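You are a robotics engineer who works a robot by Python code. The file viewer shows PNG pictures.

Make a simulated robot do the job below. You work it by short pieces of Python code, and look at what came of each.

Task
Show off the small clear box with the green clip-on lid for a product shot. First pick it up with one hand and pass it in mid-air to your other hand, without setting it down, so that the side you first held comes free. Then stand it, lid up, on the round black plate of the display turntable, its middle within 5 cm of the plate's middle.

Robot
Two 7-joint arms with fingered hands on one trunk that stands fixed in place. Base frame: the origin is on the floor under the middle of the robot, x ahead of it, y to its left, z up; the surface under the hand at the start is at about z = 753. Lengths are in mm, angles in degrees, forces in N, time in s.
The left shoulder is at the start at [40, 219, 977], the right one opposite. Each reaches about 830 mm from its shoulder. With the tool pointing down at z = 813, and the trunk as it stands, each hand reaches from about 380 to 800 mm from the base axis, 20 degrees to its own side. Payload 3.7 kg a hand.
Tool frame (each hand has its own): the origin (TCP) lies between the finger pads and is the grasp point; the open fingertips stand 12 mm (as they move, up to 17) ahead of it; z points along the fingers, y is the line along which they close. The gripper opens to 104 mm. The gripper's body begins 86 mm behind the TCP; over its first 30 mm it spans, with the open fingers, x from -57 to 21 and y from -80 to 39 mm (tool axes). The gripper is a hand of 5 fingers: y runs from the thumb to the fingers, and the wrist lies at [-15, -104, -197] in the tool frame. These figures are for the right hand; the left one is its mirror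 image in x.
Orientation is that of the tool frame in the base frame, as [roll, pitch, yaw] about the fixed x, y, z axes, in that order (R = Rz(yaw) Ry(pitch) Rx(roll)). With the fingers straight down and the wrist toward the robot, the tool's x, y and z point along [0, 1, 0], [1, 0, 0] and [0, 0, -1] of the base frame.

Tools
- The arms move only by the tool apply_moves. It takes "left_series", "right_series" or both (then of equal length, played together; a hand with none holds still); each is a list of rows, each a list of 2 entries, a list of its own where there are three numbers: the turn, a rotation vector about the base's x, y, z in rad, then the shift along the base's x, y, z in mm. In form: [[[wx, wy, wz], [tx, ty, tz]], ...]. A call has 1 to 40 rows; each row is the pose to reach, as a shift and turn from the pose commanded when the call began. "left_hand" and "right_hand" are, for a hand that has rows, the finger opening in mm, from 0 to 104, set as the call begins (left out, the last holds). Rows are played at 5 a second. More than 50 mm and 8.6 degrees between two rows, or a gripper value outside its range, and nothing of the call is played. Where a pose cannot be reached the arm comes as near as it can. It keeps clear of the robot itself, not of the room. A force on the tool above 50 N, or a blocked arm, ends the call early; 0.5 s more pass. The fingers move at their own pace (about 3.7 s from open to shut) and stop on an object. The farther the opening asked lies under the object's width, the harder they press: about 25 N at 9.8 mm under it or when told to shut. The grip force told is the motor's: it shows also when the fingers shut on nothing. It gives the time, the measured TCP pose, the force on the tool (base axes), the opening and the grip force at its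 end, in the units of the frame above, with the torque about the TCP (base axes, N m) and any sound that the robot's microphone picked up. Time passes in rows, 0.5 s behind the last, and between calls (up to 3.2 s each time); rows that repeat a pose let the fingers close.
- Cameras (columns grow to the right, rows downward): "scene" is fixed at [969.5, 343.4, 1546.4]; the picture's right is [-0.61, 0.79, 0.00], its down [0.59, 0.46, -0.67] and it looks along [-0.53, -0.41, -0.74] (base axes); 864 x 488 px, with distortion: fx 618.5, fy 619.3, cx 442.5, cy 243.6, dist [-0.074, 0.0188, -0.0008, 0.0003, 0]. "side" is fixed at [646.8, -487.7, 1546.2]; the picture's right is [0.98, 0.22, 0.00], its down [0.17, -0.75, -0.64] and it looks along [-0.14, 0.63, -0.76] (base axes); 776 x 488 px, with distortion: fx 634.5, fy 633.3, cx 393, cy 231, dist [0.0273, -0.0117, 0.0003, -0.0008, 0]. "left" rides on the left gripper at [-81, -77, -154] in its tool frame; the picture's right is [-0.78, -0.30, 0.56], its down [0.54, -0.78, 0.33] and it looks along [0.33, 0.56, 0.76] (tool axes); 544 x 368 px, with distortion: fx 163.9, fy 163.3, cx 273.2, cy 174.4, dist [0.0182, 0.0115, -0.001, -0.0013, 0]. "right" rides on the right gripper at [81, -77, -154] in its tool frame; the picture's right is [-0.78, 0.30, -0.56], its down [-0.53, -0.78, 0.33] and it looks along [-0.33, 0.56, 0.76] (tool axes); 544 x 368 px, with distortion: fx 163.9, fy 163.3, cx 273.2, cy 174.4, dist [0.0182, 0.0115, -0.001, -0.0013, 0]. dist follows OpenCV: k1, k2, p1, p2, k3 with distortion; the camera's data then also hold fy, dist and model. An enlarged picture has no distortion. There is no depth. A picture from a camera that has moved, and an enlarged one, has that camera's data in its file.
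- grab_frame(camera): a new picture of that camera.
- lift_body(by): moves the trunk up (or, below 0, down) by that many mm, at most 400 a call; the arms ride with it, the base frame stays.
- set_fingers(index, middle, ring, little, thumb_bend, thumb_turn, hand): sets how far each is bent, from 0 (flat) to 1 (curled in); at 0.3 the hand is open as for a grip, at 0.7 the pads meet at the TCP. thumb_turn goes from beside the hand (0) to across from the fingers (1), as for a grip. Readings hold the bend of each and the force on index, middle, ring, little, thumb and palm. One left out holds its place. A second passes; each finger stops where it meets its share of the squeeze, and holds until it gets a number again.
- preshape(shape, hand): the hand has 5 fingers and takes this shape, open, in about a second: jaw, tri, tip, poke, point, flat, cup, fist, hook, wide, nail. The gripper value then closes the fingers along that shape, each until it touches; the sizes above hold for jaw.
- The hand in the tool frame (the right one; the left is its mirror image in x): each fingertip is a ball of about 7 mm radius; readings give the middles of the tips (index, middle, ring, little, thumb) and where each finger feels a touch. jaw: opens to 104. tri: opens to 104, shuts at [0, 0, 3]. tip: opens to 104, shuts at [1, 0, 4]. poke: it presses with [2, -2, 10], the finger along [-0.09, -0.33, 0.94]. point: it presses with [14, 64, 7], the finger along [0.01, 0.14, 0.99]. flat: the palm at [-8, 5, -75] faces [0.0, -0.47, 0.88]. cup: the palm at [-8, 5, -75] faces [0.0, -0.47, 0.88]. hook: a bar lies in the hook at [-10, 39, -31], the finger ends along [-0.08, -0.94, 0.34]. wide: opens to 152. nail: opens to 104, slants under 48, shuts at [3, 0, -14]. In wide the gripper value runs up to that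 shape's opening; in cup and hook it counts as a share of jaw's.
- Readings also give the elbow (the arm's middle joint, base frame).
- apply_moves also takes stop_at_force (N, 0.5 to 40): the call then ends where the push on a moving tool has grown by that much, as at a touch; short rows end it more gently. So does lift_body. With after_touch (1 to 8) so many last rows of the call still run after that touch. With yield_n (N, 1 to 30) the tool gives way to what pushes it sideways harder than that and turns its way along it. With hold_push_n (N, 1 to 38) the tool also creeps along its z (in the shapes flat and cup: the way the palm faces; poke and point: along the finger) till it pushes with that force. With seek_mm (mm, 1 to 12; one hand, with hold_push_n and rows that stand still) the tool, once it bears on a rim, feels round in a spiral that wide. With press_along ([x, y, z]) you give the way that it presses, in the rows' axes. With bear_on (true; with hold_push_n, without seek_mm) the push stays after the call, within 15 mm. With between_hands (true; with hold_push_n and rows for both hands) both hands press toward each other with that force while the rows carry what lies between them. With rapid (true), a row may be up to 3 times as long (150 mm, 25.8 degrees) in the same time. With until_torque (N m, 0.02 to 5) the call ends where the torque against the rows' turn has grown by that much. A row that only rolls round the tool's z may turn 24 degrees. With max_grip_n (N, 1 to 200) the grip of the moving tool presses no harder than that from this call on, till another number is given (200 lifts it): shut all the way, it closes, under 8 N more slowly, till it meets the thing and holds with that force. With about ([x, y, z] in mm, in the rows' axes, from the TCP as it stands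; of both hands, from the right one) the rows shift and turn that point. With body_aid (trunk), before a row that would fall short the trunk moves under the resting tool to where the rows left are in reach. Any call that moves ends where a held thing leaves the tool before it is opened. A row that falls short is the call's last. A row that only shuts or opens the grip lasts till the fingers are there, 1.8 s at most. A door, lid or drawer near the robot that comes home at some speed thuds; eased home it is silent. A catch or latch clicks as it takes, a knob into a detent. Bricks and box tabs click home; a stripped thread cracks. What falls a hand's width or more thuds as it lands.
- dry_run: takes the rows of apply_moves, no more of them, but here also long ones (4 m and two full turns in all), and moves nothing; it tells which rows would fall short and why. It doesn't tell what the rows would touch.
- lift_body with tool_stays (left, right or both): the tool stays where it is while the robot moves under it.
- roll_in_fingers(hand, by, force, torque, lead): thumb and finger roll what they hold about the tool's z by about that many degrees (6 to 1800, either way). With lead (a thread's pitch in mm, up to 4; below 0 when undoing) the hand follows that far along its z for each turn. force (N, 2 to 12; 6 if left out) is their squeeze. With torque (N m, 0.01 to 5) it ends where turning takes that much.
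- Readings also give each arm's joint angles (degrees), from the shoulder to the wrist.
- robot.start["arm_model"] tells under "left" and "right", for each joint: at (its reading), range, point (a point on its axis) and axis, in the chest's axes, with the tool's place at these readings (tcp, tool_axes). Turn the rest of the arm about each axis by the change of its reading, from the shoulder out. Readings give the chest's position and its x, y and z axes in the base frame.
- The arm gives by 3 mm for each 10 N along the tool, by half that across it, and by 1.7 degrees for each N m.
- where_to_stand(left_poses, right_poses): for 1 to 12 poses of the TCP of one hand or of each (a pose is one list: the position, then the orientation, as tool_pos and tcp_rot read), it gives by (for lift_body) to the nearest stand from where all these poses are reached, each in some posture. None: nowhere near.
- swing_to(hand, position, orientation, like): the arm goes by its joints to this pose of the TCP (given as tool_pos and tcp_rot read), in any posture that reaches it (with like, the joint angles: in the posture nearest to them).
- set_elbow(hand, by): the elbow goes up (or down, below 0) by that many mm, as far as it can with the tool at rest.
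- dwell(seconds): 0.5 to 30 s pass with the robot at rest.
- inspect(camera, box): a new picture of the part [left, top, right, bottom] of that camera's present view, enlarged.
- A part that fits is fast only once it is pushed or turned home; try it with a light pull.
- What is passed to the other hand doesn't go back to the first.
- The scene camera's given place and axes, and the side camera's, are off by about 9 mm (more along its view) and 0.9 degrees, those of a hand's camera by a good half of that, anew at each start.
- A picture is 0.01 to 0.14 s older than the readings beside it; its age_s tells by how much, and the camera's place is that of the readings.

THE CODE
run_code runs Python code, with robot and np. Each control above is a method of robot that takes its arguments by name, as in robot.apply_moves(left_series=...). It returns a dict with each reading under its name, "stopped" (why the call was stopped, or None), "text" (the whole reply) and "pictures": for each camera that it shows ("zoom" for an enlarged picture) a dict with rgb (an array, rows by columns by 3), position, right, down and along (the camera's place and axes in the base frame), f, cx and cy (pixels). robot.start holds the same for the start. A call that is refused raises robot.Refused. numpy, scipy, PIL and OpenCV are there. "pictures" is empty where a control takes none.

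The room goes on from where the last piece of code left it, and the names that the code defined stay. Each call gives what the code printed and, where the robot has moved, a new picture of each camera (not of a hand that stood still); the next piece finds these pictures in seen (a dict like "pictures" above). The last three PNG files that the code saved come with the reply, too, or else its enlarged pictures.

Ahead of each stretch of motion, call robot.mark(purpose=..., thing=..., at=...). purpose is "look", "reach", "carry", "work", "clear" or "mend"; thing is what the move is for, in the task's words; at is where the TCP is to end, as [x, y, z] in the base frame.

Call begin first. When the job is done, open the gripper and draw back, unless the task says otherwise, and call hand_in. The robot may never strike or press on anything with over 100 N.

Request:
begin()

```text
The code runs in /workdir/runs/start0.
time: 0.0
left_tool_pos: [528.2, 281.2, 1037.7]
left_tcp_rot: [-179.9, 0.0, 90.0]
left_ft_force: [0.2, 0.1, 0.5]
left_wrist_torque: [0.01, -0.01, 0.01]
left_gripper_width: 103.5
left_grip_force: 0.0
left_shape: jaw
left_bend: [0.3, 0.3, 0.3, 0.3, 0.3, 0.97]
left_finger forces: [0.0, 0.0, 0.1, 0.1, 0.0, 0.0]
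left_fingertips: [[-5.7, 58.1, 3.4], [11.2, 58.7, 4.0], [28.2, 60.1, -0.5], [42.9, 57.6, -18.5], [-0.2, -58.7, 2.3]]
left_joint angles: [90.9, 38.7, -35.5, 87.7, 58.1, -115.1, 28.1]
left_elbow: [295.6, 407.8, 998.3]
right_tool_pos: [569.9, -209.4, 1005.0]
right_tcp_rot: [-179.9, 0.0, 90.0]
right_ft_force: [0.1, -0.4, -0.5]
right_wrist_torque: [-0.01, -0.02, 0.0]
right_gripper_width: 103.8
right_grip_force: 0.1
right_shape: jaw
right_bend: [0.3, 0.3, 0.3, 0.3, 0.3, 0.97]
right_finger forces: [0.1, 0.0, 0.0, 0.0, 0.0, 0.1]
right_fingertips: [[5.1, 58.2, 3.4], [-11.3, 59.0, 4.1], [-28.1, 58.4, 0.3], [-42.0, 56.8, -19.8], [0.0, -58.9, 2.4]]
right_joint angles: [103.9, 38.4, -67.6, 83.7, -108.7, 95.2, -139.0]
right_elbow: [290.4, -401.2, 1049.2]
trunk travel left (down, up): [-214.0, 257.0]
chest position: [2.1, 0.8, 976.5]
chest axes: [[1.0, -0.0002, -0.002], [0.0002, 1.0, -0.0002], [0.002, 0.0002, 1.0]]
at 0 s; pictures: scene, right, left, side
```

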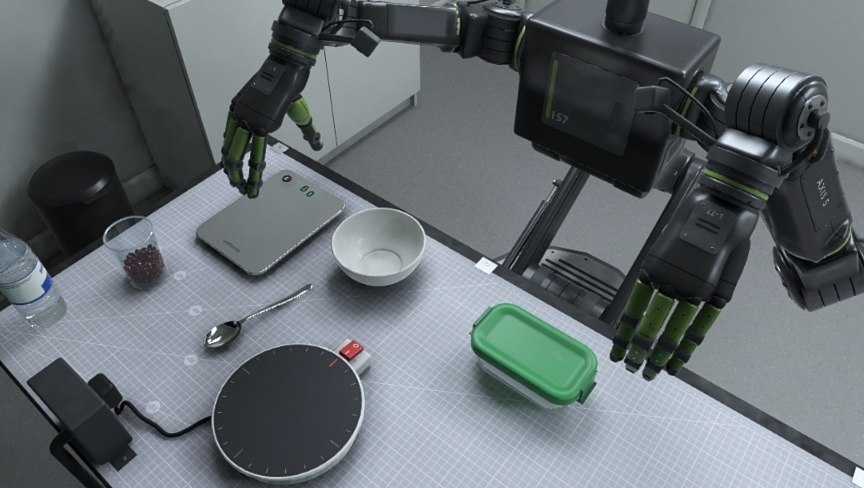

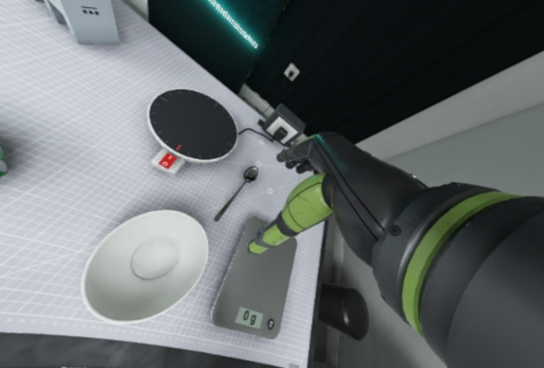

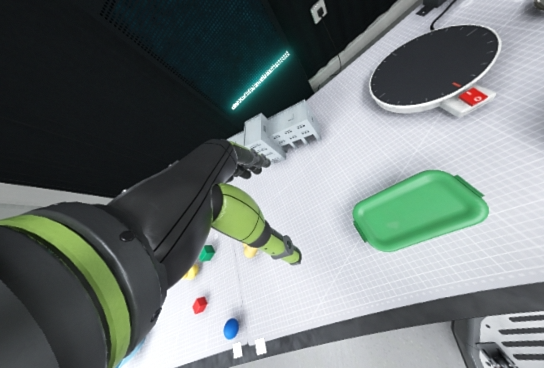

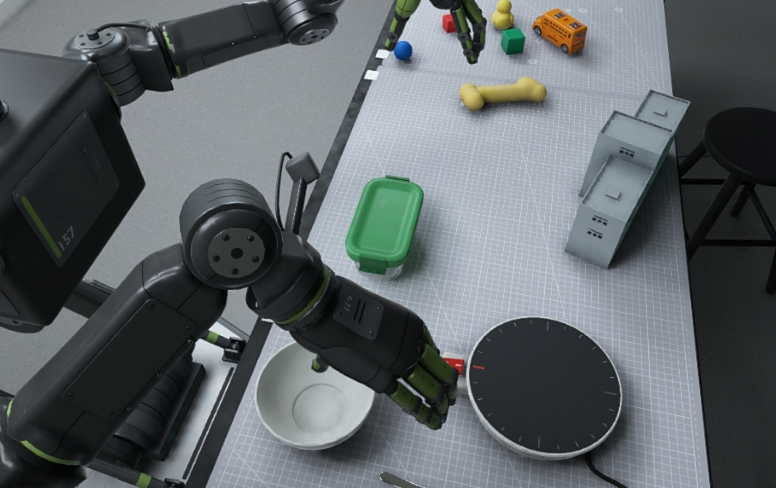

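```python
import numpy as np, cv2
from PIL import Image
print(robot.start.keys())
P=robot.start['pictures']
for k,v in P.items():
    print(k,{a:(b if a!='rgb' else b.shape) for a,b in v.items()})
print(robot.start['arm_model'])
z1=robot.inspect(camera='scene',box=[450,280,620,430])
z2=robot.inspect(camera='side',box=[320,160,450,295])
z3=robot.inspect(camera='left',box=[340,150,500,270])
for z in (z1,z2,z3):
    print(z['text'])
    print({a:(b if a!='rgb' else b.shape) for a,b in z['pictures']['zoom'].items()})
```

```text
dict_keys(['stopped', 'text', 'time', 'left_tool_pos', 'left_tcp_rot', 'left_ft_force', 'left_wrist_torque', 'left_gripper_width', 'left_grip_force', 'left_shape', 'left_bend', 'left_finger forces', 'left_fingertips', 'left_joint angles', 'left_elbow', 'right_tool_pos', 'right_tcp_rot', 'right_ft_force', 'right_wrist_torque', 'right_gripper_width', 'right_grip_force', 'right_shape', 'right_bend', 'right_finger forces', 'right_fingertips', 'right_joint angles', 'right_elbow', 'trunk travel left (down, up)', 'chest position', 'chest axes', 'pictures', 'arm_model'])
scene {'position': array([ 969.5,  343.4, 1546.4]), 'right': array([-0.6141,  0.7893,  0.    ]), 'down': array([ 0.5874,  0.457 , -0.668 ]), 'along': array([-0.5272, -0.4102, -0.7442]), 'f': 618.5, 'cx': 442.5, 'cy': 243.6, 'fy': 619.3, 'dist': array([-0.074 ,  0.0188, -0.0008,  0.0003,  0.    ]), 'model': 'radial', 'age_s': 0.084, 'rgb': (488, 864, 3)}
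right {'position': array([ 494.7, -129.1, 1158.3]), 'right': array([ 0.2961, -0.7761,  0.5568]), 'down': array([-0.7777, -0.5343, -0.3311]), 'along': array([ 0.5544, -0.335 , -0.7618]), 'f': 163.9, 'cx': 273.2, 'cy': 174.4, 'fy': 163.3, 'dist': array([ 0.0182,  0.0115, -0.001 , -0.0013,  0.    ]), 'model': 'radial', 'age_s': 0.033, 'rgb': (368, 544, 3)}
left {'position': array([ 452. ,  199.9, 1192.4]), 'right': array([-0.2956, -0.7764, -0.5567]), 'down': array([-0.7769,  0.5344, -0.3329]), 'along': array([ 0.5559,  0.3341, -0.7611]), 'f': 163.9, 'cx': 273.2, 'cy': 174.4, 'fy': 163.3, 'dist': array([ 0.0182,  0.0115, -0.001 , -0.0013,  0.    ]), 'model': 'radial', 'age_s': 0.029, 'rgb': (368, 544, 3)}
side {'position': array([ 646.8, -487.7, 1546.2]), 'right': array([0.9759, 0.2182, 0.    ]), 'down': array([ 0.1668, -0.7462, -0.6445]), 'along': array([-0.1406,  0.629 , -0.7646]), 'f': 634.5, 'cx': 393.0, 'cy': 231.0, 'fy': 633.3, 'dist': array([ 0.0273, -0.0117,  0.0003, -0.0008,  0.    ]), 'model': 'radial', 'age_s': 0.054, 'rgb': (488, 776, 3)}
{'left': {'at': [90.89, 38.72, -35.49, 87.65, 58.14, -115.07, 28.11], 'range': [[-66.0, 170.0], [-23.0, 147.0], [-147.0, 147.0], [2.0, 144.0], [-164.0, 164.0], [-115.0, 115.0], [-172.0, 172.0]], 'point': [[38.1, 150.4, 0.7], [38.1, 218.9, 0.7], [112.3, 278.4, 2.0], [292.5, 408.3, 21.5], [343.4, 381.1, 98.0], [419.2, 296.1, 261.3], [452.4, 296.1, 217.5]], 'axis': [[0.0, -1.0, -0.0002], [-0.0176, -0.0002, 0.9998], [-0.7801, -0.6255, -0.0139], [0.5194, -0.6352, -0.5716], [-0.3804, 0.4271, -0.8203], [-0.3757, -0.8818, -0.2849], [-0.6042, 0.0, 0.7968]], 'slides': [False, False, False, False, False, False, False], 'tcp': [524.2, 281.1, 64.4], 'tool_axes': [[0.0003, 1.0, 0.0003], [1.0, -0.0003, 0.003], [0.003, 0.0003, -1.0]]}, 'right':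 {'at': [103.94, 38.43, -67.64, 83.75, -108.67, 95.18, -139.03], 'range': [[-66.0, 170.0], [-23.0, 147.0], [-147.0, 147.0], [2.0, 144.0], [-164.0, 164.0], [-115.0, 115.0], [-172.0, 172.0]], 'point': [[38.1, -150.8, 0.6], [38.1, -219.4, 0.6], [110.4, -278.5, 18.7], [288.4, -402.1, 71.1], [353.6, -354.9, 123.1], [462.2, -225.0, 227.9], [495.4, -225.0, 184.0]], 'axis': [[0.0, -1.0, -0.0002], [0.2428, 0.0002, -0.9701], [0.7599, -0.6216, 0.1901], [-0.4539, -0.2981, 0.8397], [0.5453, 0.6523, 0.5264], [-0.5224, 0.7556, -0.3953], [0.6036, 0.0002, -0.7973]], 'slides': [False, False, False, False, False, False, False], 'tcp': [567.1, -209.9, 30.9], 'tool_axes': [[0.0005, 1.0, 0.0007], [1.0, -0.0005, 0.0023], [0.0023, 0.0007, -1.0]]}}
3.19 times; it has an f, cx and cy of its own
{'position': array([ 969.5,  343.4, 1546.4]), 'right': array([-0.6141,  0.7893,  0.    ]), 'down': array([ 0.5874,  0.457 , -0.668 ]), 'along': array([-0.5272, -0.4102, -0.7442]), 'f': 1975.3, 'cx': 132.9, 'cy': -116.2, 'age_s': 0.084, 'rgb': (486, 864, 3)}
3.61 times; it has an f, cx and cy of its own
{'position': array([ 646.8, -487.7, 1546.2]), 'right': array([0.9759, 0.2182, 0.    ]), 'down': array([ 0.1668, -0.7462, -0.6445]), 'along': array([-0.1406,  0.629 , -0.7646]), 'f': 2287.9, 'cx': 416.6, 'cy': 256.2, 'age_s': 0.054, 'rgb': (487, 776, 3)}
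3.11 times; it has an f, cx and cy of its own
{'position': array([ 452. ,  199.9, 1192.4]), 'right': array([-0.2956, -0.7764, -0.5567]), 'down': array([-0.7769,  0.5344, -0.3329]), 'along': array([ 0.5559,  0.3341, -0.7611]), 'f': 509.3, 'cx': -163.3, 'cy': 75.6, 'age_s': 0.029, 'rgb': (371, 544, 3)}
at 0 s; pictures: 002_zoom.png, 003_zoom.png, 004_zoom.png
```

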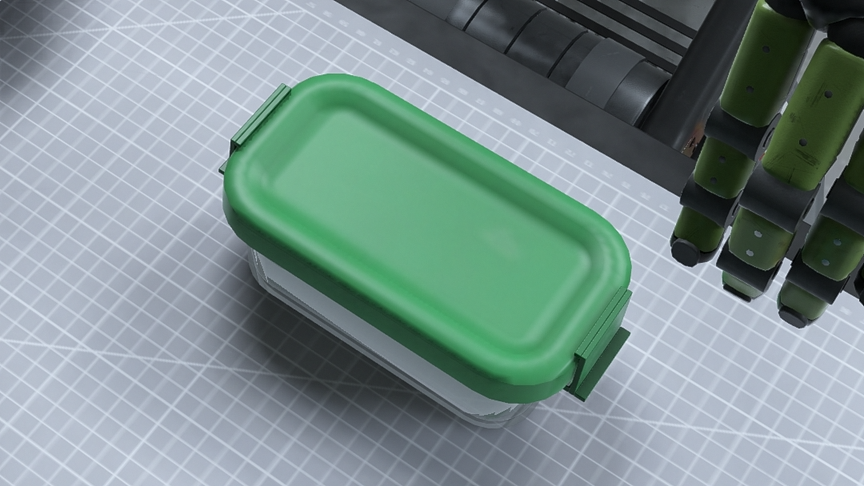

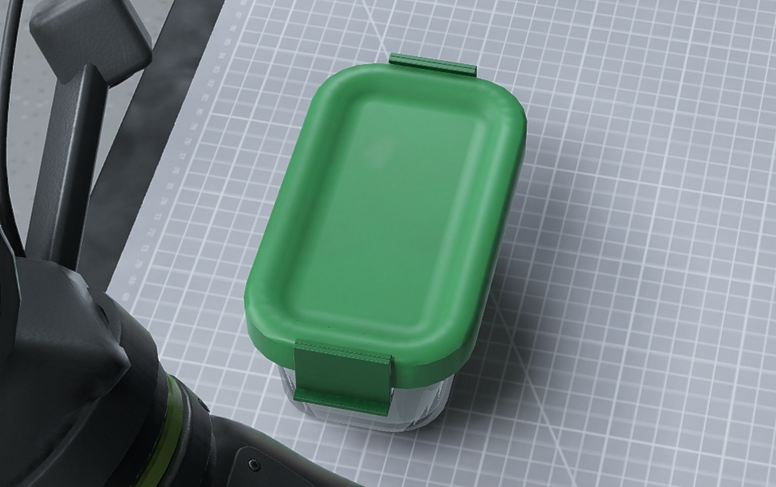

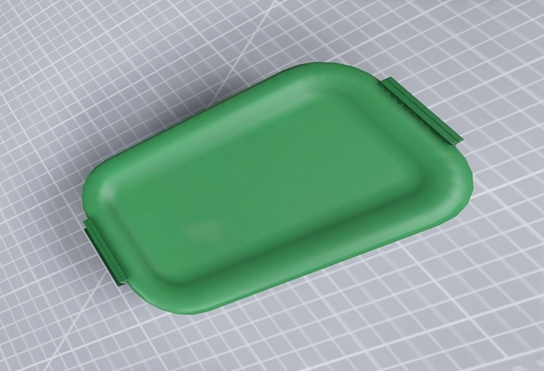

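```python
from scipy.spatial.transform import Rotation as Rot
def ray(c,u,v):
    if 'dist' in c:
        K=np.array([[c['f'],0,c['cx']],[0,c.get('fy',c['f']),c['cy']],[0,0,1]])
        x,y=cv2.undistortPoints(np.array([[[u,v]]],float),K,np.array(c['dist']))[0,0]
    else:
        x,y=(u-c['cx'])/c['f'],(v-c['cy'])/c['f']
    d=x*c['right']+y*c['down']+c['along']
    return np.array(c['position'],float),d/np.linalg.norm(d)
def onz(c,u,v,z):
    o,d=ray(c,u,v); return o+d*(z-o[2])/d[2]
def tri(*obs):
    A=np.zeros((3,3));b=np.zeros(3);R=[]
    for c,u,v in obs:
        o,d=ray(c,u,v);M=np.eye(3)-np.outer(d,d);A+=M;b+=M@o;R.append((o,M))
    p=np.linalg.solve(A,b)
    return p,[round(float(np.linalg.norm(M@(p-o))),1) for o,M in R]
def proj(c,p):
    p=np.atleast_2d(p)-c['position']
    q=np.c_[p@c['right'],p@c['down'],p@c['along']]
    K=np.array([[c['f'],0,c['cx']],[0,c.get('fy',c['f']),c['cy']],[0,0,1]])
    return cv2.projectPoints(q,np.zeros(3),np.zeros(3),K,np.array(c.get('dist',np.zeros(5)),float))[0][:,0]
np.set_printoptions(precision=1,suppress=True,linewidth=160)
Z1,Z2,Z3=[z['pictures']['zoom'] for z in (z1,z2,z3)]
for a,b,c in [((232,141),(391,357),(387,78)),((284,84),(296,344),(461,140)),((578,356),(477,67),(85,222)),((629,291),(391,55),(123,285))]:
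    print(tri((Z1,*a),(Z2,*b)),tri((Z1,*a),(Z3,*c)),tri((Z2,*b),(Z3,*c)),tri((Z1,*a),(Z2,*b),(Z3,*c)))
z4=robot.inspect(camera='scene',box=[195,325,385,488])
z5=robot.inspect(camera='side',box=[430,300,640,480])
z6=robot.inspect(camera='left',box=[360,10,520,130])
Z4,Z5,Z6=[z['pictures']['zoom'] for z in (z4,z5,z6)]
```

```text
(array([522.3,  65.2, 797.8]), [12.3, 12.3]) (array([522.7,  51. , 776.5]), [4.0, 4.0]) (array([515.1,  60.4, 814.7]), [1.4, 1.4]) (array([521.4,  61.4, 800.4]), [13.8, 11.8, 6.1])
(array([481.3,  64.6, 796.3]), [11.4, 11.4]) (array([478.7,  49.7, 773.7]), [4.5, 4.5]) (array([475.4,  59.3, 813.3]), [1.0, 1.0]) (array([480.3,  60.6, 799.3]), [13.3, 10.7, 6.7])
(array([519.9, 243.1, 792. ]), [10.3, 10.3]) (array([521.8, 239.3, 776.3]), [0.9, 0.9]) (array([514.7, 236.5, 807.5]), [1.7, 1.7]) (array([519.6, 241.3, 792.3]), [10.2, 10.5, 2.8])
(array([478.1, 244.6, 789.8]), [9.5, 9.5]) (array([476.6, 240.3, 770.9]), [0.5, 0.5]) (array([473.7, 237.1, 805.2]), [0.9, 0.9]) (array([477.1, 242.4, 789.7]), [9.8, 9.6, 3.8])
at 0 s; pictures: 005_zoom.png, 006_zoom.png, 007_zoom.png
```

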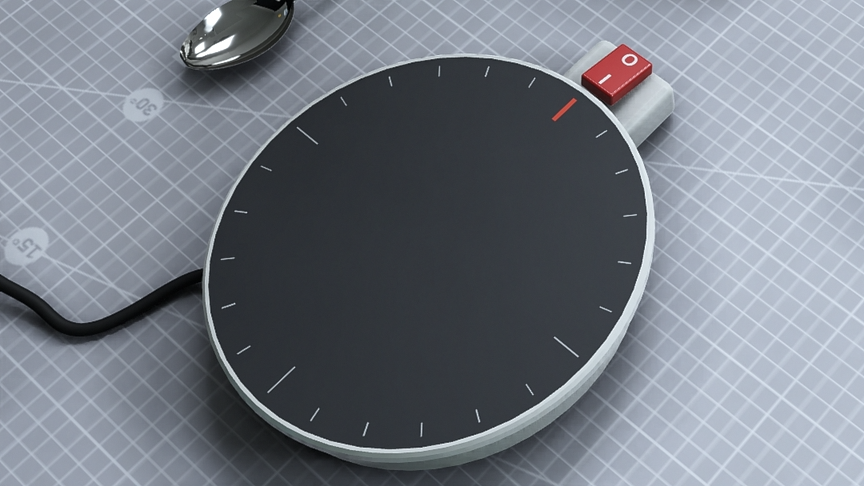

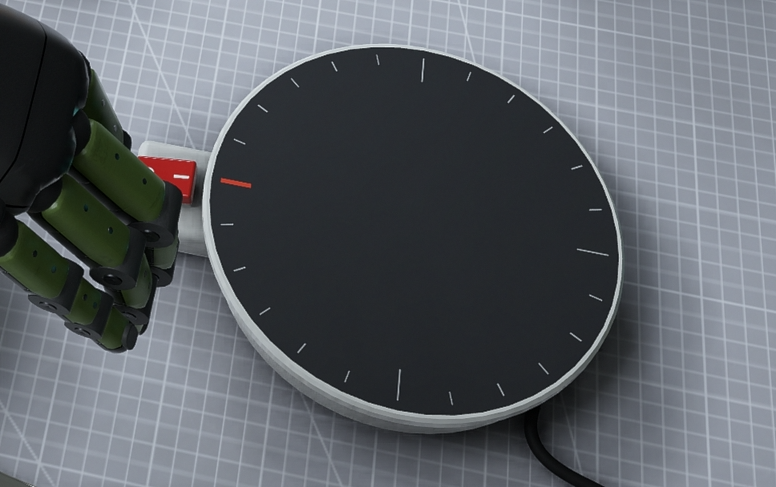

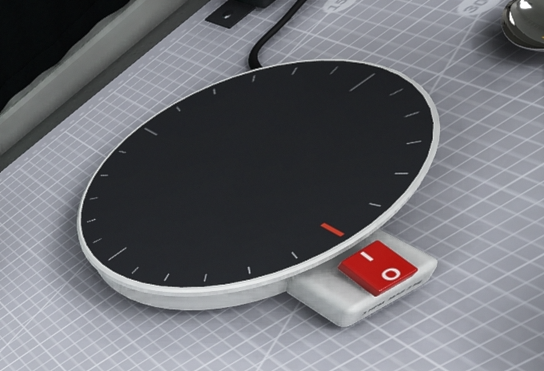

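```python
def Rm(rpy): return Rot.from_euler('xyz',rpy,degrees=True).as_matrix()
S=robot.start
def tipsw(r,h): return np.array(r[h+'_fingertips'])@Rm(r[h+'_tcp_rot']).T+np.array(r[h+'_tool_pos'])
def zoom(cam,box): return robot.inspect(camera=cam,box=box)['pictures']['zoom']
def show(c,name,pts=None,lines=None,scale=1):
    im=np.ascontiguousarray(c['rgb'].copy())
    if scale!=1: im=cv2.resize(im,None,fx=scale,fy=scale,interpolation=cv2.INTER_CUBIC)
    f=lambda uv:(int(round((uv[0]+.5)*scale-.5)),int(round((uv[1]+.5)*scale-.5)))
    if pts is not None:
        for uv in proj(c,pts): cv2.circle(im,f(uv),3,(255,0,0),1)
    if lines is not None:
        for L in lines:
            uv=proj(c,L)
            for a,b in zip(uv[:-1],uv[1:]): cv2.line(im,f(a),f(b),(255,0,0),1,cv2.LINE_AA)
    Image.fromarray(im).save(name)
Za=zoom('scene',[590,270,760,390]); show(Za,'a.png',tipsw(S,'left'))
Zb=zoom('scene',[200,90,340,205]); show(Zb,'b.png',tipsw(S,'right'))
Zc=zoom('side',[290,330,480,445]); show(Zc,'c.png',tipsw(S,'right'))
```

```text
at 0 s; pictures: a.png, b.png, c.png
```

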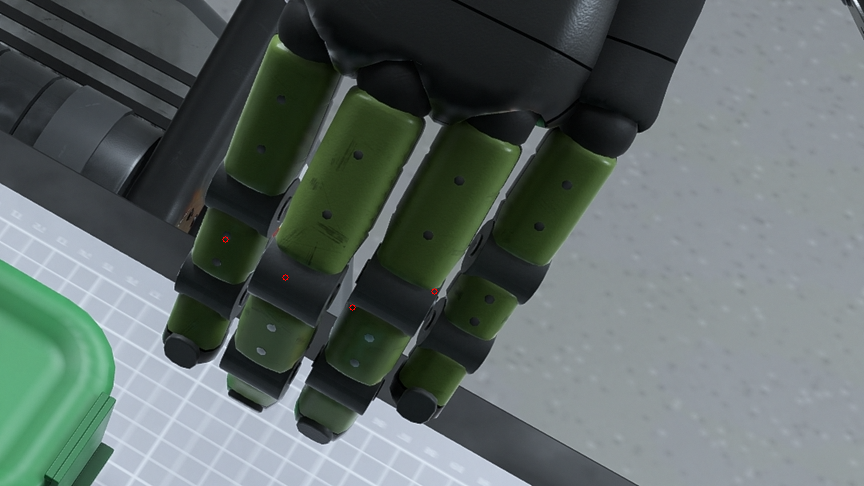

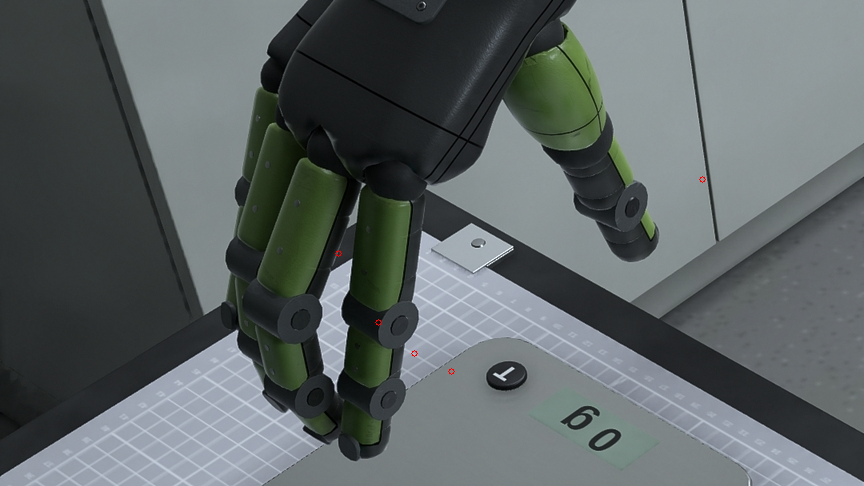

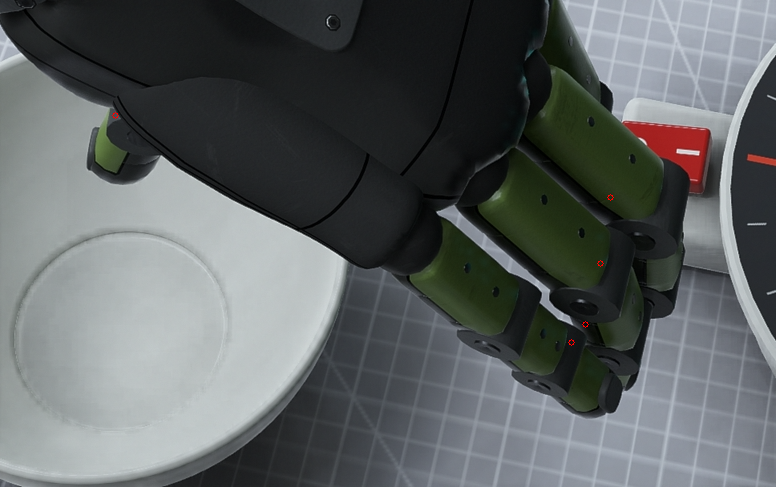

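```python
Zd=zoom('side',[350,0,530,110]); show(Zd,'d.png',tipsw(S,'left'))
Ze=zoom('right',[130,80,320,230]); show(Ze,'e.png',tipsw(S,'right'),scale=1.5)
Zf=zoom('left',[180,220,340,368]); show(Zf,'f.png',tipsw(S,'left'),scale=1.5)
```

```text
at 0 s; pictures: d.png, e.png, f.png
```

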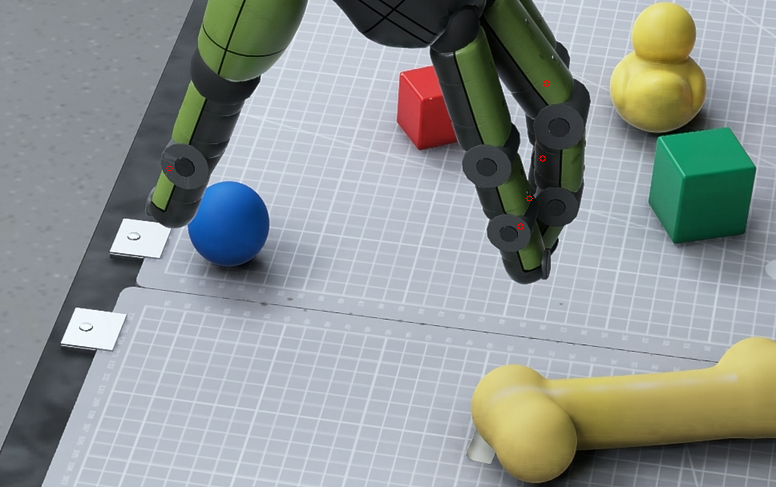

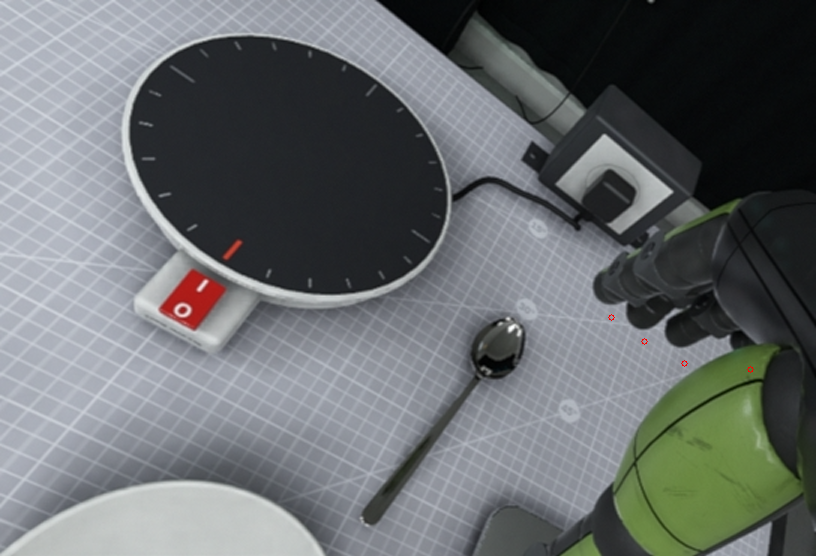

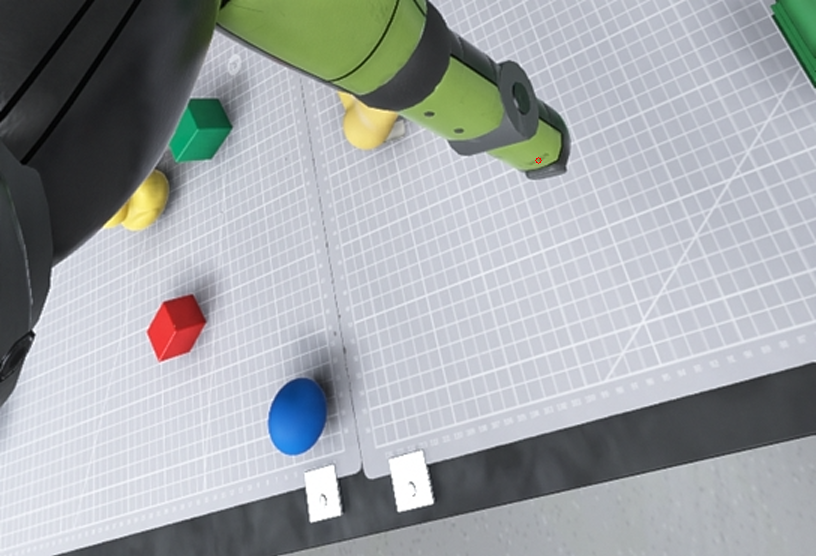

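```python
from scipy.optimize import least_squares
def corr(c,x):
    R=Rot.from_rotvec(x[3:6]).as_matrix(); d=dict(c)
    d['position']=c['position']+x[:3]
    for k in('right','down','along'): d[k]=R@c[k]
    return d
names=['scene','side','left','right']
tl,tr=tipsw(S,'left'),tipsw(S,'right')
s=lambda u,v:((u+.5)/1.5-.5,(v+.5)/1.5-.5)
known=[(0,Za,(192,338),tl[0]),(0,Za,(324,413),tl[2]),(0,Za,(420,393),tl[3]),(0,Za,(254,383),tl[1]),
(0,Zb,(367,436),tr[0]),(0,Zb,(634,238),tr[4]),(0,Zb,(322,420),tr[1]),
(1,Zc,(120,157),tr[4]),(1,Zc,(588,390),tr[3]),(1,Zd,(173,204),tl[4]),(1,Zd,(524,261),tl[0]),
(3,Ze,s(611,287),tr[0]),(3,Ze,s(644,312),tr[1]),(3,Ze,s(683,330),tr[2]),(2,Zf,s(543,148),tl[4])]
free=[
([(1,Zd,(86,327)),(2,Zf,s(412,488))],2),
([(1,Zd,(134,236)),(2,Zf,s(323,499))],2),
([(1,Zd,(229,224)),(2,Zf,s(298,416))],None),
([(0,Z4,(564,110)),(1,Z5,(236,183)),(2,Z6,(332,230)),(3,Ze,s(233,250))],None),
([(0,Z4,(566,347)),(1,Z5,(423,70)),(2,Z6,(117,254)),(3,Ze,s(182,74))],None),
([(0,Z4,(281,380)),(1,Z5,(593,252)),(2,Z6,(151,131)),(3,Ze,s(372,90))],None),
([(0,Z4,(307,135)),(1,Z5,(399,385)),(2,Z6,(362,82)),(3,Ze,s(421,236))],None),
([(0,Z4,(143,105)),(3,Ze,s(527,309))],0),
([(0,Z4,(26,246)),(3,Ze,s(539,228))],0),
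]
for a,b,c in [((232,141),(391,357),(387,78)),((284,84),(296,344),(461,140)),((578,356),(477,67),(85,222)),((629,291),(391,55),(123,285))]:
    free.append(([(0,Z1,a),(1,Z2,b),(2,Z3,c)],None))
def perp(c,uv,p):
    o,d=ray(c,*uv); e=(p-o)-d*((p-o)@d); return e
def BA(known,free):
    p0=np.array([tri(*[(c,*uv) for i,c,uv in o])[0] for o,_ in free])
    def res(x):
        X=x[:24].reshape(4,6); zt=x[24]; pts=x[25:].reshape(-1,3); r=[]
        for i in range(4):
            k=1 if i<2 else .55
            r+=list(X[i,:3]/(7*k))+list(X[i,3:]/np.radians(.7*k))
        r.append((zt-753)/3)
        for i,c,uv,p in known: r+=list(perp(corr(c,X[i]),uv,p)/1.5)
        for (o,h),p in zip(free,pts):
            for i,c,uv in o: r+=list(perp(corr(c,X[i]),uv,p)/.7)
            if h is not None: r.append((p[2]-zt-h)/.7)
        r+=list((pts[3:7,2]-pts[3:7,2].mean())/.3)+list((pts[9:13,2]-pts[9:13,2].mean())/.7)
        return np.array(r)
    o=least_squares(res,np.r_[np.zeros(24),753,p0.ravel()],x_scale='jac')
    return o
o=BA(known,free); X=o.x[:24].reshape(4,6); pts=o.x[25:].reshape(-1,3)
print(o.cost,o.x[24]);print(np.c_[X[:,:3],np.degrees(X[:,3:])]);print(pts); print(o.fun)
```

```text
28.825045115409214 753.2986505649055
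[[-22.9  -8.1 -17.2  -0.2   1.5  -0.3]
 [ -3.8   2.    2.2   0.5   0.1  -0.2]
 [ -2.2   1.6   0.6   0.1   0.2  -0.2]
 [-11.4  -2.7   2.5   0.3   0.3  -0.4]]
[[ 356.7  590.6  755.3]
 [ 362.3  669.9  755.3]
 [ 410.9  666.6  771.1]
 [ 665.4  -60.5  792.9]
 [ 750.3   24.4  792.9]
 [ 835.2  -60.5  793. ]
 [ 750.  -145.3  793. ]
 [ 778.3 -249.7  753.3]
 [ 860.3 -228.3  753.4]
 [ 510.9   66.5  824.1]
 [ 471.4   65.9  823.8]
 [ 510.9  237.4  823.6]
 [ 470.9  238.3  822.9]]
[-3.3 -1.2 -2.5 -0.3  2.1 -0.4 -0.5  0.3  0.3  0.7  0.2 -0.3 -0.6  0.4  0.2  0.3  0.4 -0.5 -3.  -0.7  0.7  0.8  0.8 -0.9  0.1 -0.   0.3 -0.  -0.2  0.3  0.2
  0.9 -0.5 -0.6 -0.6  0.2  0.4  0.1 -0.2  0.1  0.4 -0.2 -0.1 -1.5  0.5  0.3  0.6  0.4  0.  -0.6  0.6  0.3 -0.2 -0.3 -0.3 -0.3 -0.3 -0.4 -0.2 -0.5  0.   0.
 -0.2  0.1 -0.7 -0.5 -0.3  0.3  0.1  0.1  0.3  0.2  0.1 -0.3 -0.2 -0.1 -0.   0.5  0.1 -0.  -0.5 -0.1 -0.   0.  -0.3 -0.2 -0.1  0.3  0.2  0.1 -0.1 -0.4  0.2
  0.3 -0.1 -0.1 -0.3 -0.3  0.1 -0.   0.8  0.1 -0.  -0.1  0.  -0.1  0.  -0.   0.  -0.1  0.1  0.2  0.2  0.2 -0.2  0.1 -0.   0.1 -0.3 -0.1  0.3  0.1  0.2 -0.1
  0.  -0.1  0.2  0.3 -0.2  0.3 -0.   0.  -0.2 -0.1 -0.1 -0.2 -0.2 -0.1 -0.1  0.1 -0.   0.1 -0.1  0.1 -0.1  0.   0.2 -0.1 -0.  -0.2  0.   0.1 -0.3  0.4  0.
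  0.6 -0.6 -0.6 -0.3  0.2 -0.1  0.5 -0.6 -0.1  0.1  0.1  0.1 -0.6  0.4 -0.2  0.   0.5 -0.1 -0.6 -0.   0.1  0.6 -0.5  0.   0.2 -1.   0.  -1.   0.6  0.8  0.8
  0.4  0.1 -0.1 -0.1  0.1  0.2  0.7  0.3 -0.  -0.9]
at 0 s; pictures: none, as the robot has not moved
```

```python
def C(c,name): return corr(c,X[names.index(name)])
def rrect(cx,cy,w,l,r,z,yaw=0):
    P=[]
    for (sx,sy,a0) in [(1,1,0),(-1,1,90),(-1,-1,180),(1,-1,270)]:
        for a in np.radians(np.linspace(a0,a0+90,7)):
            P.append([sx*(w/2-r)+r*np.cos(a),sy*(l/2-r)+r*np.sin(a),0])
    P.append(P[0]); return np.array(P)@Rm([0,0,yaw]).T+[cx,cy,z]
Zs=zoom('scene',[462,295,606,415]); Zt=zoom('side',[335,170,435,285])
L=[rrect(491,152,90,168,25,819),rrect(491,152,90,168,25,806),rrect(491,152,72,150,18,753.5)]
show(C(Zs,'scene'),'a.png',lines=L,scale=1.5);show(C(Zt,'side'),'b.png',lines=L,scale=1.5);show(C(Z3,'left'),'c.png',lines=L,scale=2)
```

```text
at 0 s; pictures: a.png, b.png, c.png
```

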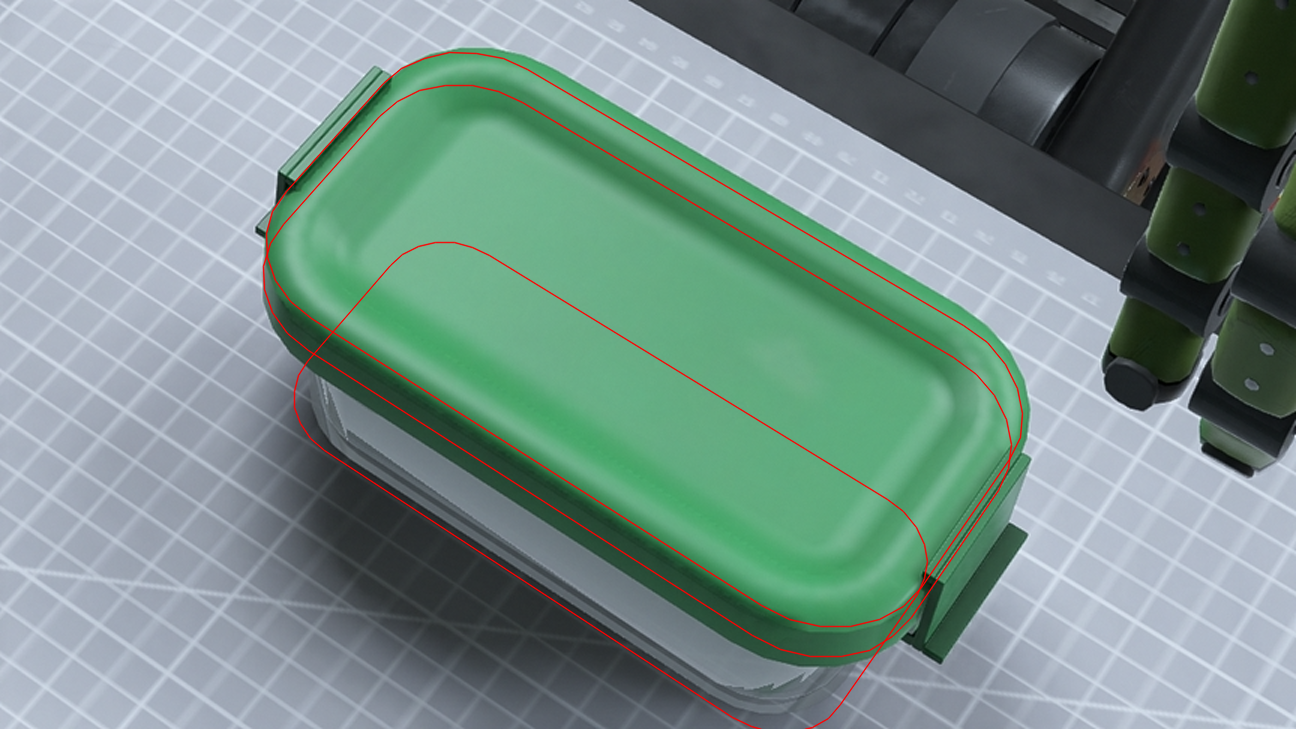

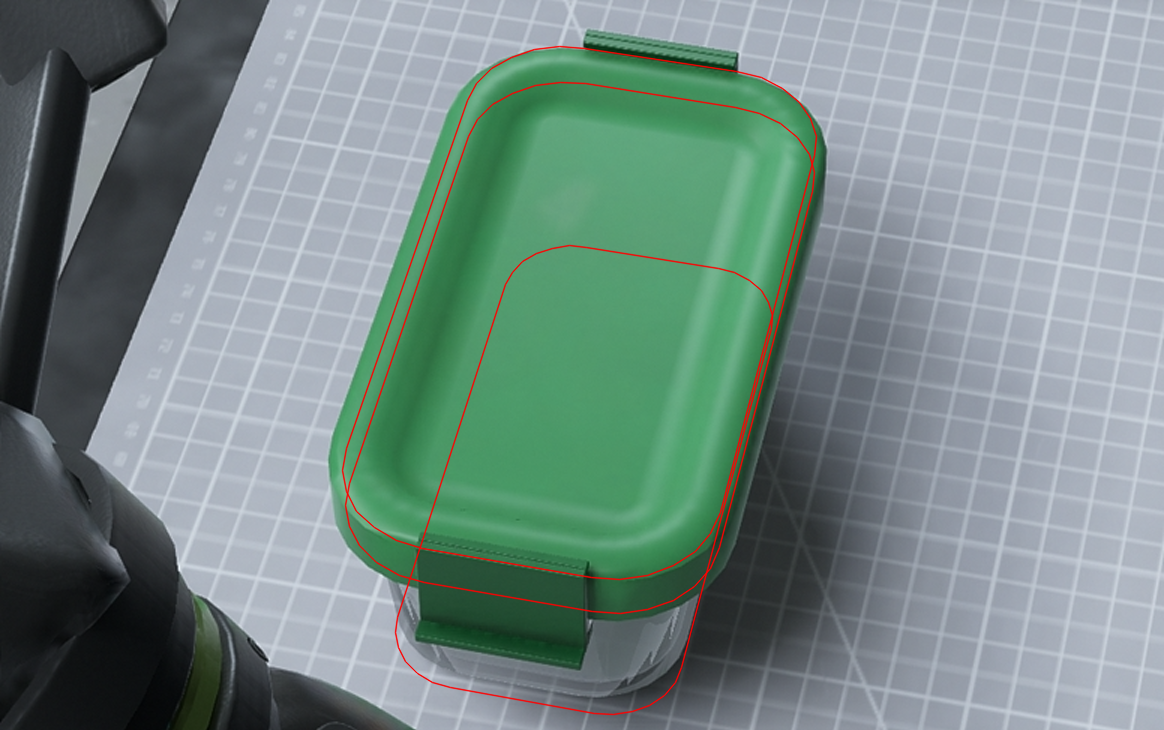

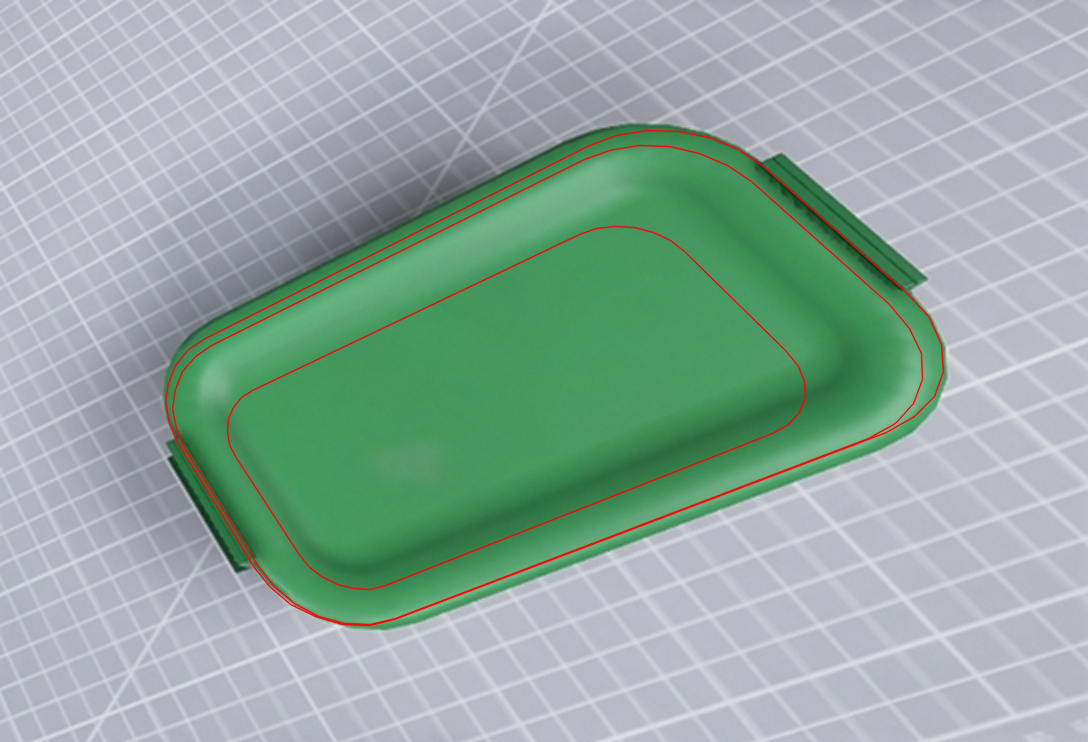

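```python
def ontool(c,uv,r,h,x):
    R=Rm(r[h+'_tcp_rot']);t=np.array(r[h+'_tool_pos']);o,d=ray(c,*uv);o=R.T@(o-t);d=R.T@d
    return o+d*(x-o[0])/d[0]
cb=C(Zb,'scene');cd=C(Zd,'side')
def tritool(obs):
    cs=[]
    for c,uv,r,h in obs:
        R=Rm(r[h+'_tcp_rot']);t=np.array(r[h+'_tool_pos']);m=np.array([1,1,1]) if h=='right' else np.array([-1,1,1])
        d=dict(c);d['position']=m*(R.T@(c['position']-t))
        for k in('right','down','along'): d[k]=m*(R.T@c[k])
        cs.append((d,*uv))
    return tri(*cs)
for n,a,b in [('iPIP',(398,324),(486,166)),('iDIP',(388,398),(509,234)),('iMCP',(398,180),(457,30)),('itip',(367,436),(524,261)),('tIP',(630,205),(184,166)),('tMCP',(574,140),(225,72)),('ttip',(634,238),(173,204)),('mPIP',(300,319),(559,127)),('mDIP',(316,396),(556,207))]:
    print(n,tritool([(cb,a,S,'right'),(cd,b,S,'left')]))
L=[rrect(491,152,96,168,27,817),rrect(491,152,96,168,27,805),rrect(491,152,72,138,18,753.5)]
show(C(Zs,'scene'),'a.png',lines=L,scale=1.5);show(C(Zt,'side'),'b.png',lines=L,scale=1.5)
Zg=zoom('side',[170,130,480,440]); show(Zg,'c.png',scale=1.5)
AM=S['arm_model']
def fk(h,q,chest=None):
    m=AM[h];R=np.eye(3);t=np.zeros(3);J=[]
    for i in range(7):
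        p=np.array(m['point'][i]);a=np.array(m['axis'][i]);J.append(R@p+t)
        Ri=Rot.from_rotvec(a/np.linalg.norm(a)*np.radians(q[i]-m['at'][i])).as_matrix()
        t=R@(p-Ri@p)+t;R=R@Ri
    A=np.array(S['chest axes']).T;c=np.array(S['chest position'] if chest is None else chest)
    return A@(R@np.array(m['tcp'])+t)+c,A@R@np.array(m['tool_axes']).T,np.array(J)@A.T+c
def ik(h,p,R,q0):
    lo,hi=np.array(AM[h]['range']).T
    def f(q):
        a,b,_=fk(h,q);return np.r_[a-p,200*Rot.from_matrix(b@R.T).as_rotvec(),.02*(q-q0)]
    o=least_squares(f,np.clip(q0,lo+.1,hi-.1),bounds=(lo,hi));return o.x,np.linalg.norm(o.fun[:6])
R0=Rm([180,0,90])
def ori(h,tilt,yaw=0,pitch=0):
    sg=-1 if h=='left' else 1
    return Rm([0,0,yaw])@Rm([sg*tilt,0,0])@Rm([0,pitch,0])@R0
for h,p,t,y in [('left',[491,182,810],25,0),('left',[491,182,810],35,0),('left',[540,30,950],30,0),('right',[540,-30,950],30,0),('right',[750,-90,850],30,0),('right',[742,-89,850],30,-15),('right',[735,-86,850],30,-30)]:
    q,e=ik(h,np.array(p,float),ori(h,t,y),np.array(S[h+'_joint angles']));print(h,p,t,y,q,round(e,1),fk(h,q)[2][[3,5]].ravel())
```

```text
iPIP (array([ 15.8,  44.4, -36.5]), [0.1, 0.1])
iDIP (array([ 14.8,  53.5, -13.1]), [0.4, 0.4])
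iMCP (array([ 14.5,  31.7, -80.1]), [0.3, 0.3])
itip (array([ 6.5, 58.8,  2.2]), [0.2, 0.2])
tIP (array([  9.7, -52.6, -19.4]), [0.1, 0.1])
tMCP (array([  3. , -40.7, -49.3]), [0.7, 0.7])
ttip (array([  2.4, -57.8,   0.2]), [0.1, 0.1])
mPIP (array([ -2.2,  64.2, -41.9]), [0.2, 0.2])
mDIP (array([ -2.6,  66.2, -13.4]), [0.2, 0.2])
left [491, 182, 810] 25 0 [ 39.3  41.8 -20.  117.5  55.5 -86.9  49. ] 0.0 [207.4 425.8 802.2 386.6 279.  982.4]
left [491, 182, 810] 35 0 [ 31.1  35.3  -7.7 116.   58.  -86.1  44.1] 0.0 [191.7 400.9 764.4 386.6 307.4 962.9]
left [540, 30, 950] 30 0 [ 70.6  17.5 -33.7  99.4  50.8 -97.8  62.7] 0.0 [ 334.2  304.7  891.3  435.6  141.6 1113.3]
right [540, -30, 950] 30 0 [  88.    32.3  -61.3   99.5 -111.3   77.8 -105.8] 0.0 [ 317.8 -373.3  977.   435.6 -141.6 1113.3]
right [750, -90, 850] 30 0 [  88.     7.3  -58.9   21.8 -100.7   56.6 -162.6] 0.1 [ 357.1 -242.3  976.6  645.5 -201.6 1013.3]
right [742, -89, 850] 30 -15 [  84.9   16.   -66.9   47.1 -116.9   56.6 -125. ] 0.0 [ 349.6 -288.4  957.6  612.2 -169.8 1013.3]
right [735, -86, 850] 30 -30 [  84.7   16.3  -69.9   56.3 -131.4   64.1  -98.9] 0.0 [ 349.1 -289.8  955.3  588.7 -130.4 1013.3]
at 0 s; pictures: a.png, b.png, c.png
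```

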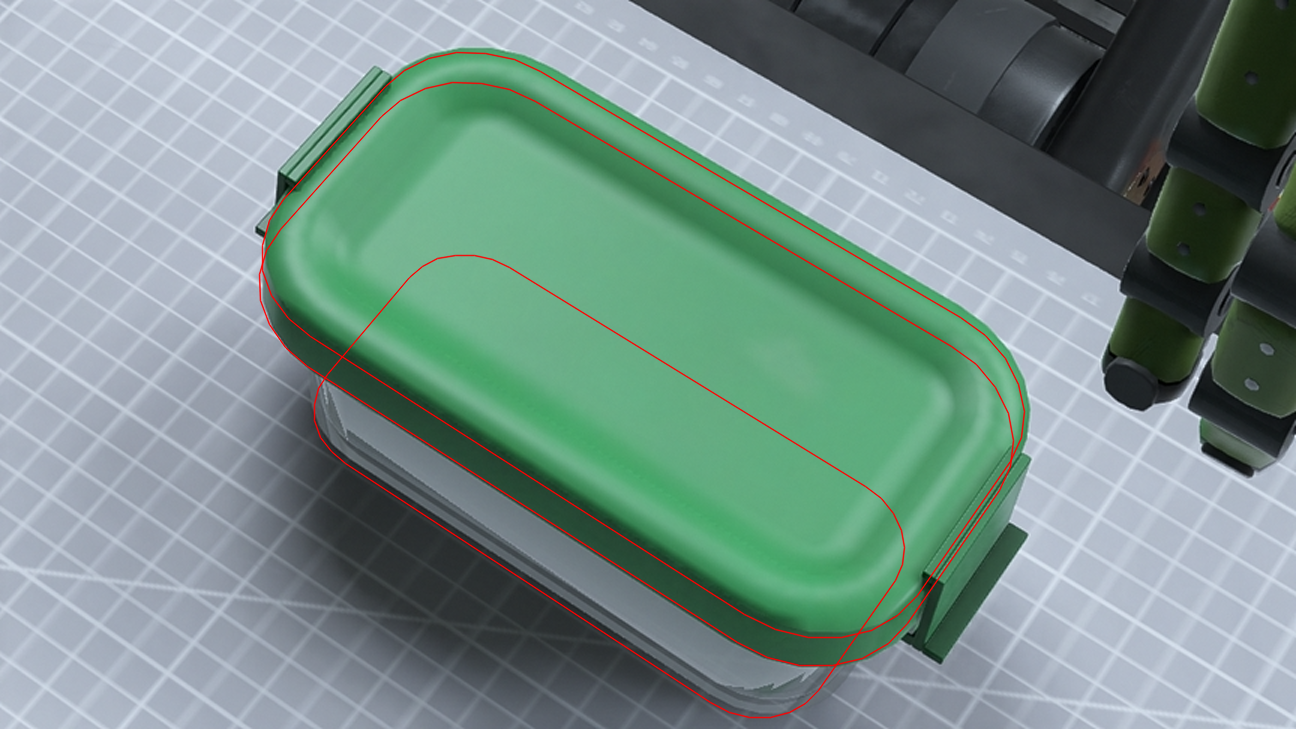

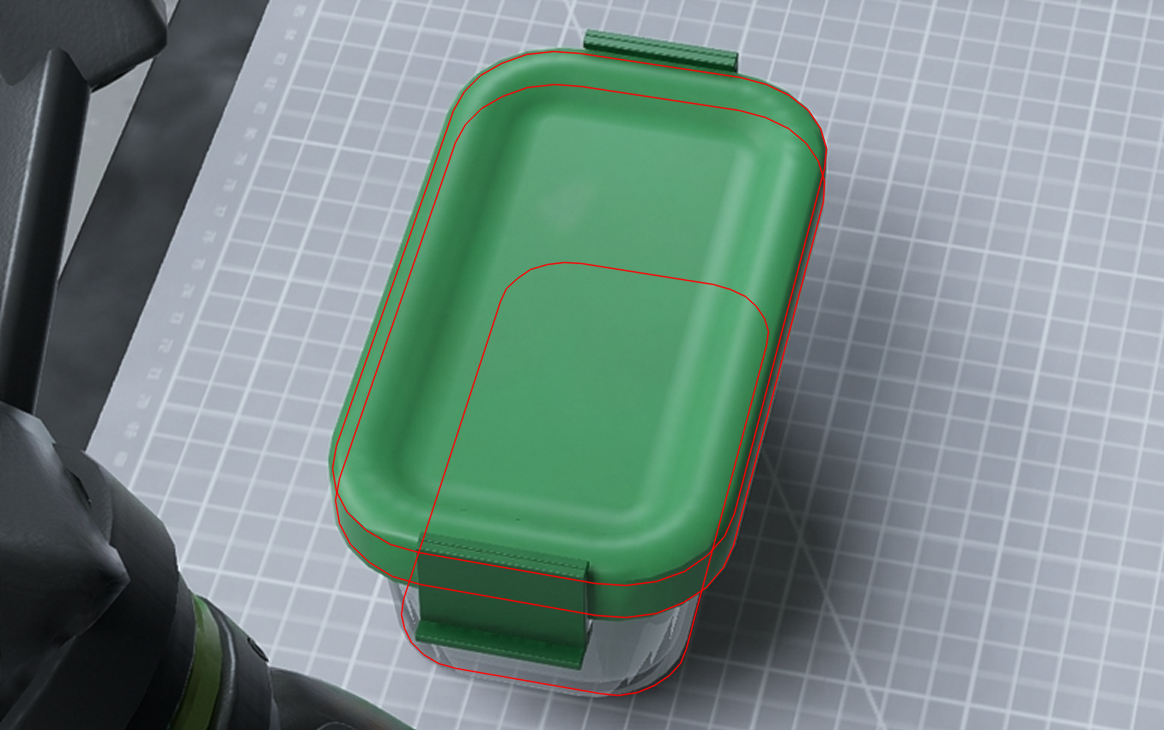

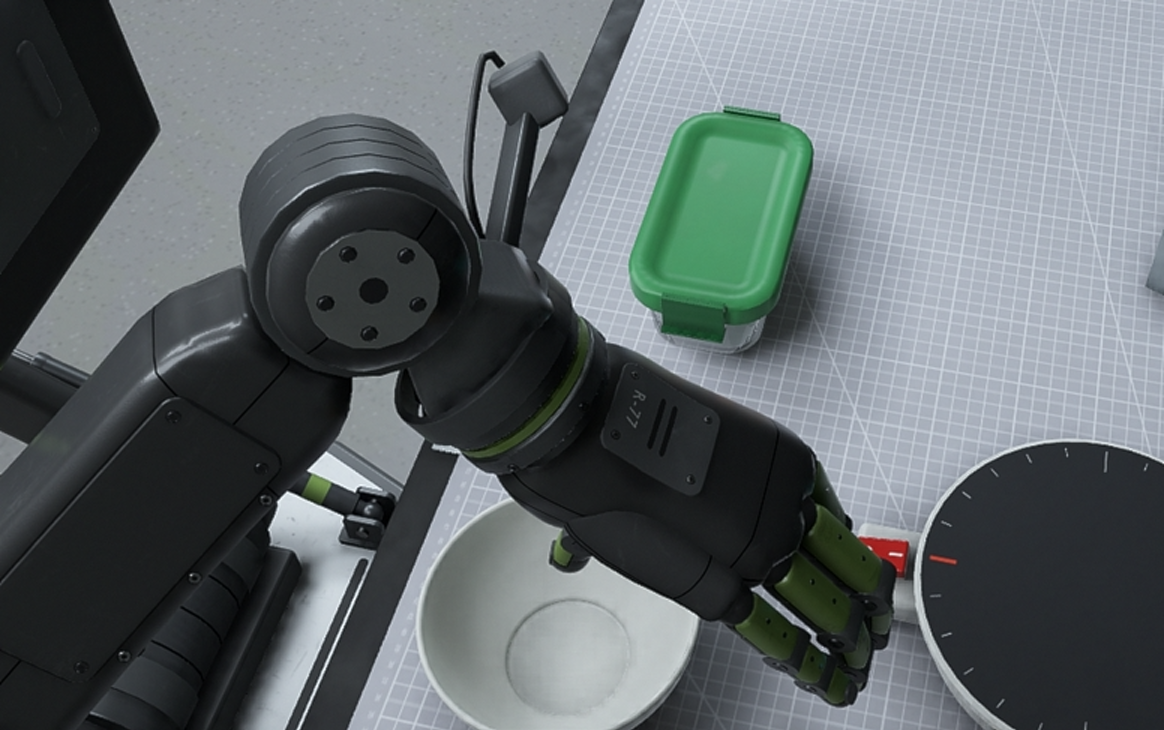

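```python
cmd={h:(np.array(S[h+'_tool_pos']),Rm(S[h+'_tcp_rot'])) for h in('left','right')}
def rows(h,poses):
    p0,Rr=cmd[h]
    return [[Rot.from_matrix(R@Rr.T).as_rotvec().tolist(),(np.array(p,float)-p0).tolist()] for p,R in poses]
for T,d in [(28,28),(32,28),(35,28)]:
    Lp=[([491,152+d,812],ori('left',T)),([570,20+d,940],ori('left',T)),([570,20+d,940],ori('left',T)),([540,200,1010],ori('left',T)),([540,200,1010],ori('left',T))]
    Rp=[cmd['right'],([570,20-d-50,1000],ori('right',T)),([570,20-d,940],ori('right',T)),([570,20-d,940],ori('right',T)),([742,-87,851],ori('right',T,-15))]
    r=robot.dry_run(left_series=rows('left',Lp),right_series=rows('right',Rp));print(T,d,r['text'])
```

```text
28 28 every row is in reach
left fingertips at the last pose, as now bent (base frame): [[597.0, 193.0, 1012.0], [598.0, 208.0, 1003.0], [599.0, 225.0, 999.0], [596.0, 247.0, 1008.0], [480.0, 199.0, 1010.0]]
right fingertips at the last pose, as now bent (base frame): [[800.0, -96.0, 852.0], [797.0, -110.0, 843.0], [793.0, -126.0, 839.0], [785.0, -147.0, 849.0], [685.0, -71.0, 850.0]]
32 28 every row is in reach
left fingertips at the last pose, as now bent (base frame): [[597.0, 193.0, 1013.0], [598.0, 207.0, 1003.0], [599.0, 224.0, 997.0], [596.0, 247.0, 1005.0], [480.0, 199.0, 1010.0]]
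right fingertips at the last pose, as now bent (base frame): [[800.0, -96.0, 853.0], [797.0, -110.0, 843.0], [793.0, -126.0, 837.0], [785.0, -147.0, 845.0], [685.0, -71.0, 850.0]]
35 28 every row is in reach
left fingertips at the last pose, as now bent (base frame): [[597.0, 194.0, 1013.0], [598.0, 207.0, 1002.0], [599.0, 223.0, 996.0], [596.0, 246.0, 1003.0], [480.0, 199.0, 1010.0]]
right fingertips at the last pose, as now bent (base frame): [[800.0, -96.0, 853.0], [797.0, -109.0, 842.0], [793.0, -125.0, 836.0], [785.0, -147.0, 843.0], [685.0, -71.0, 850.0]]
at 0 s; pictures: scene, side
```

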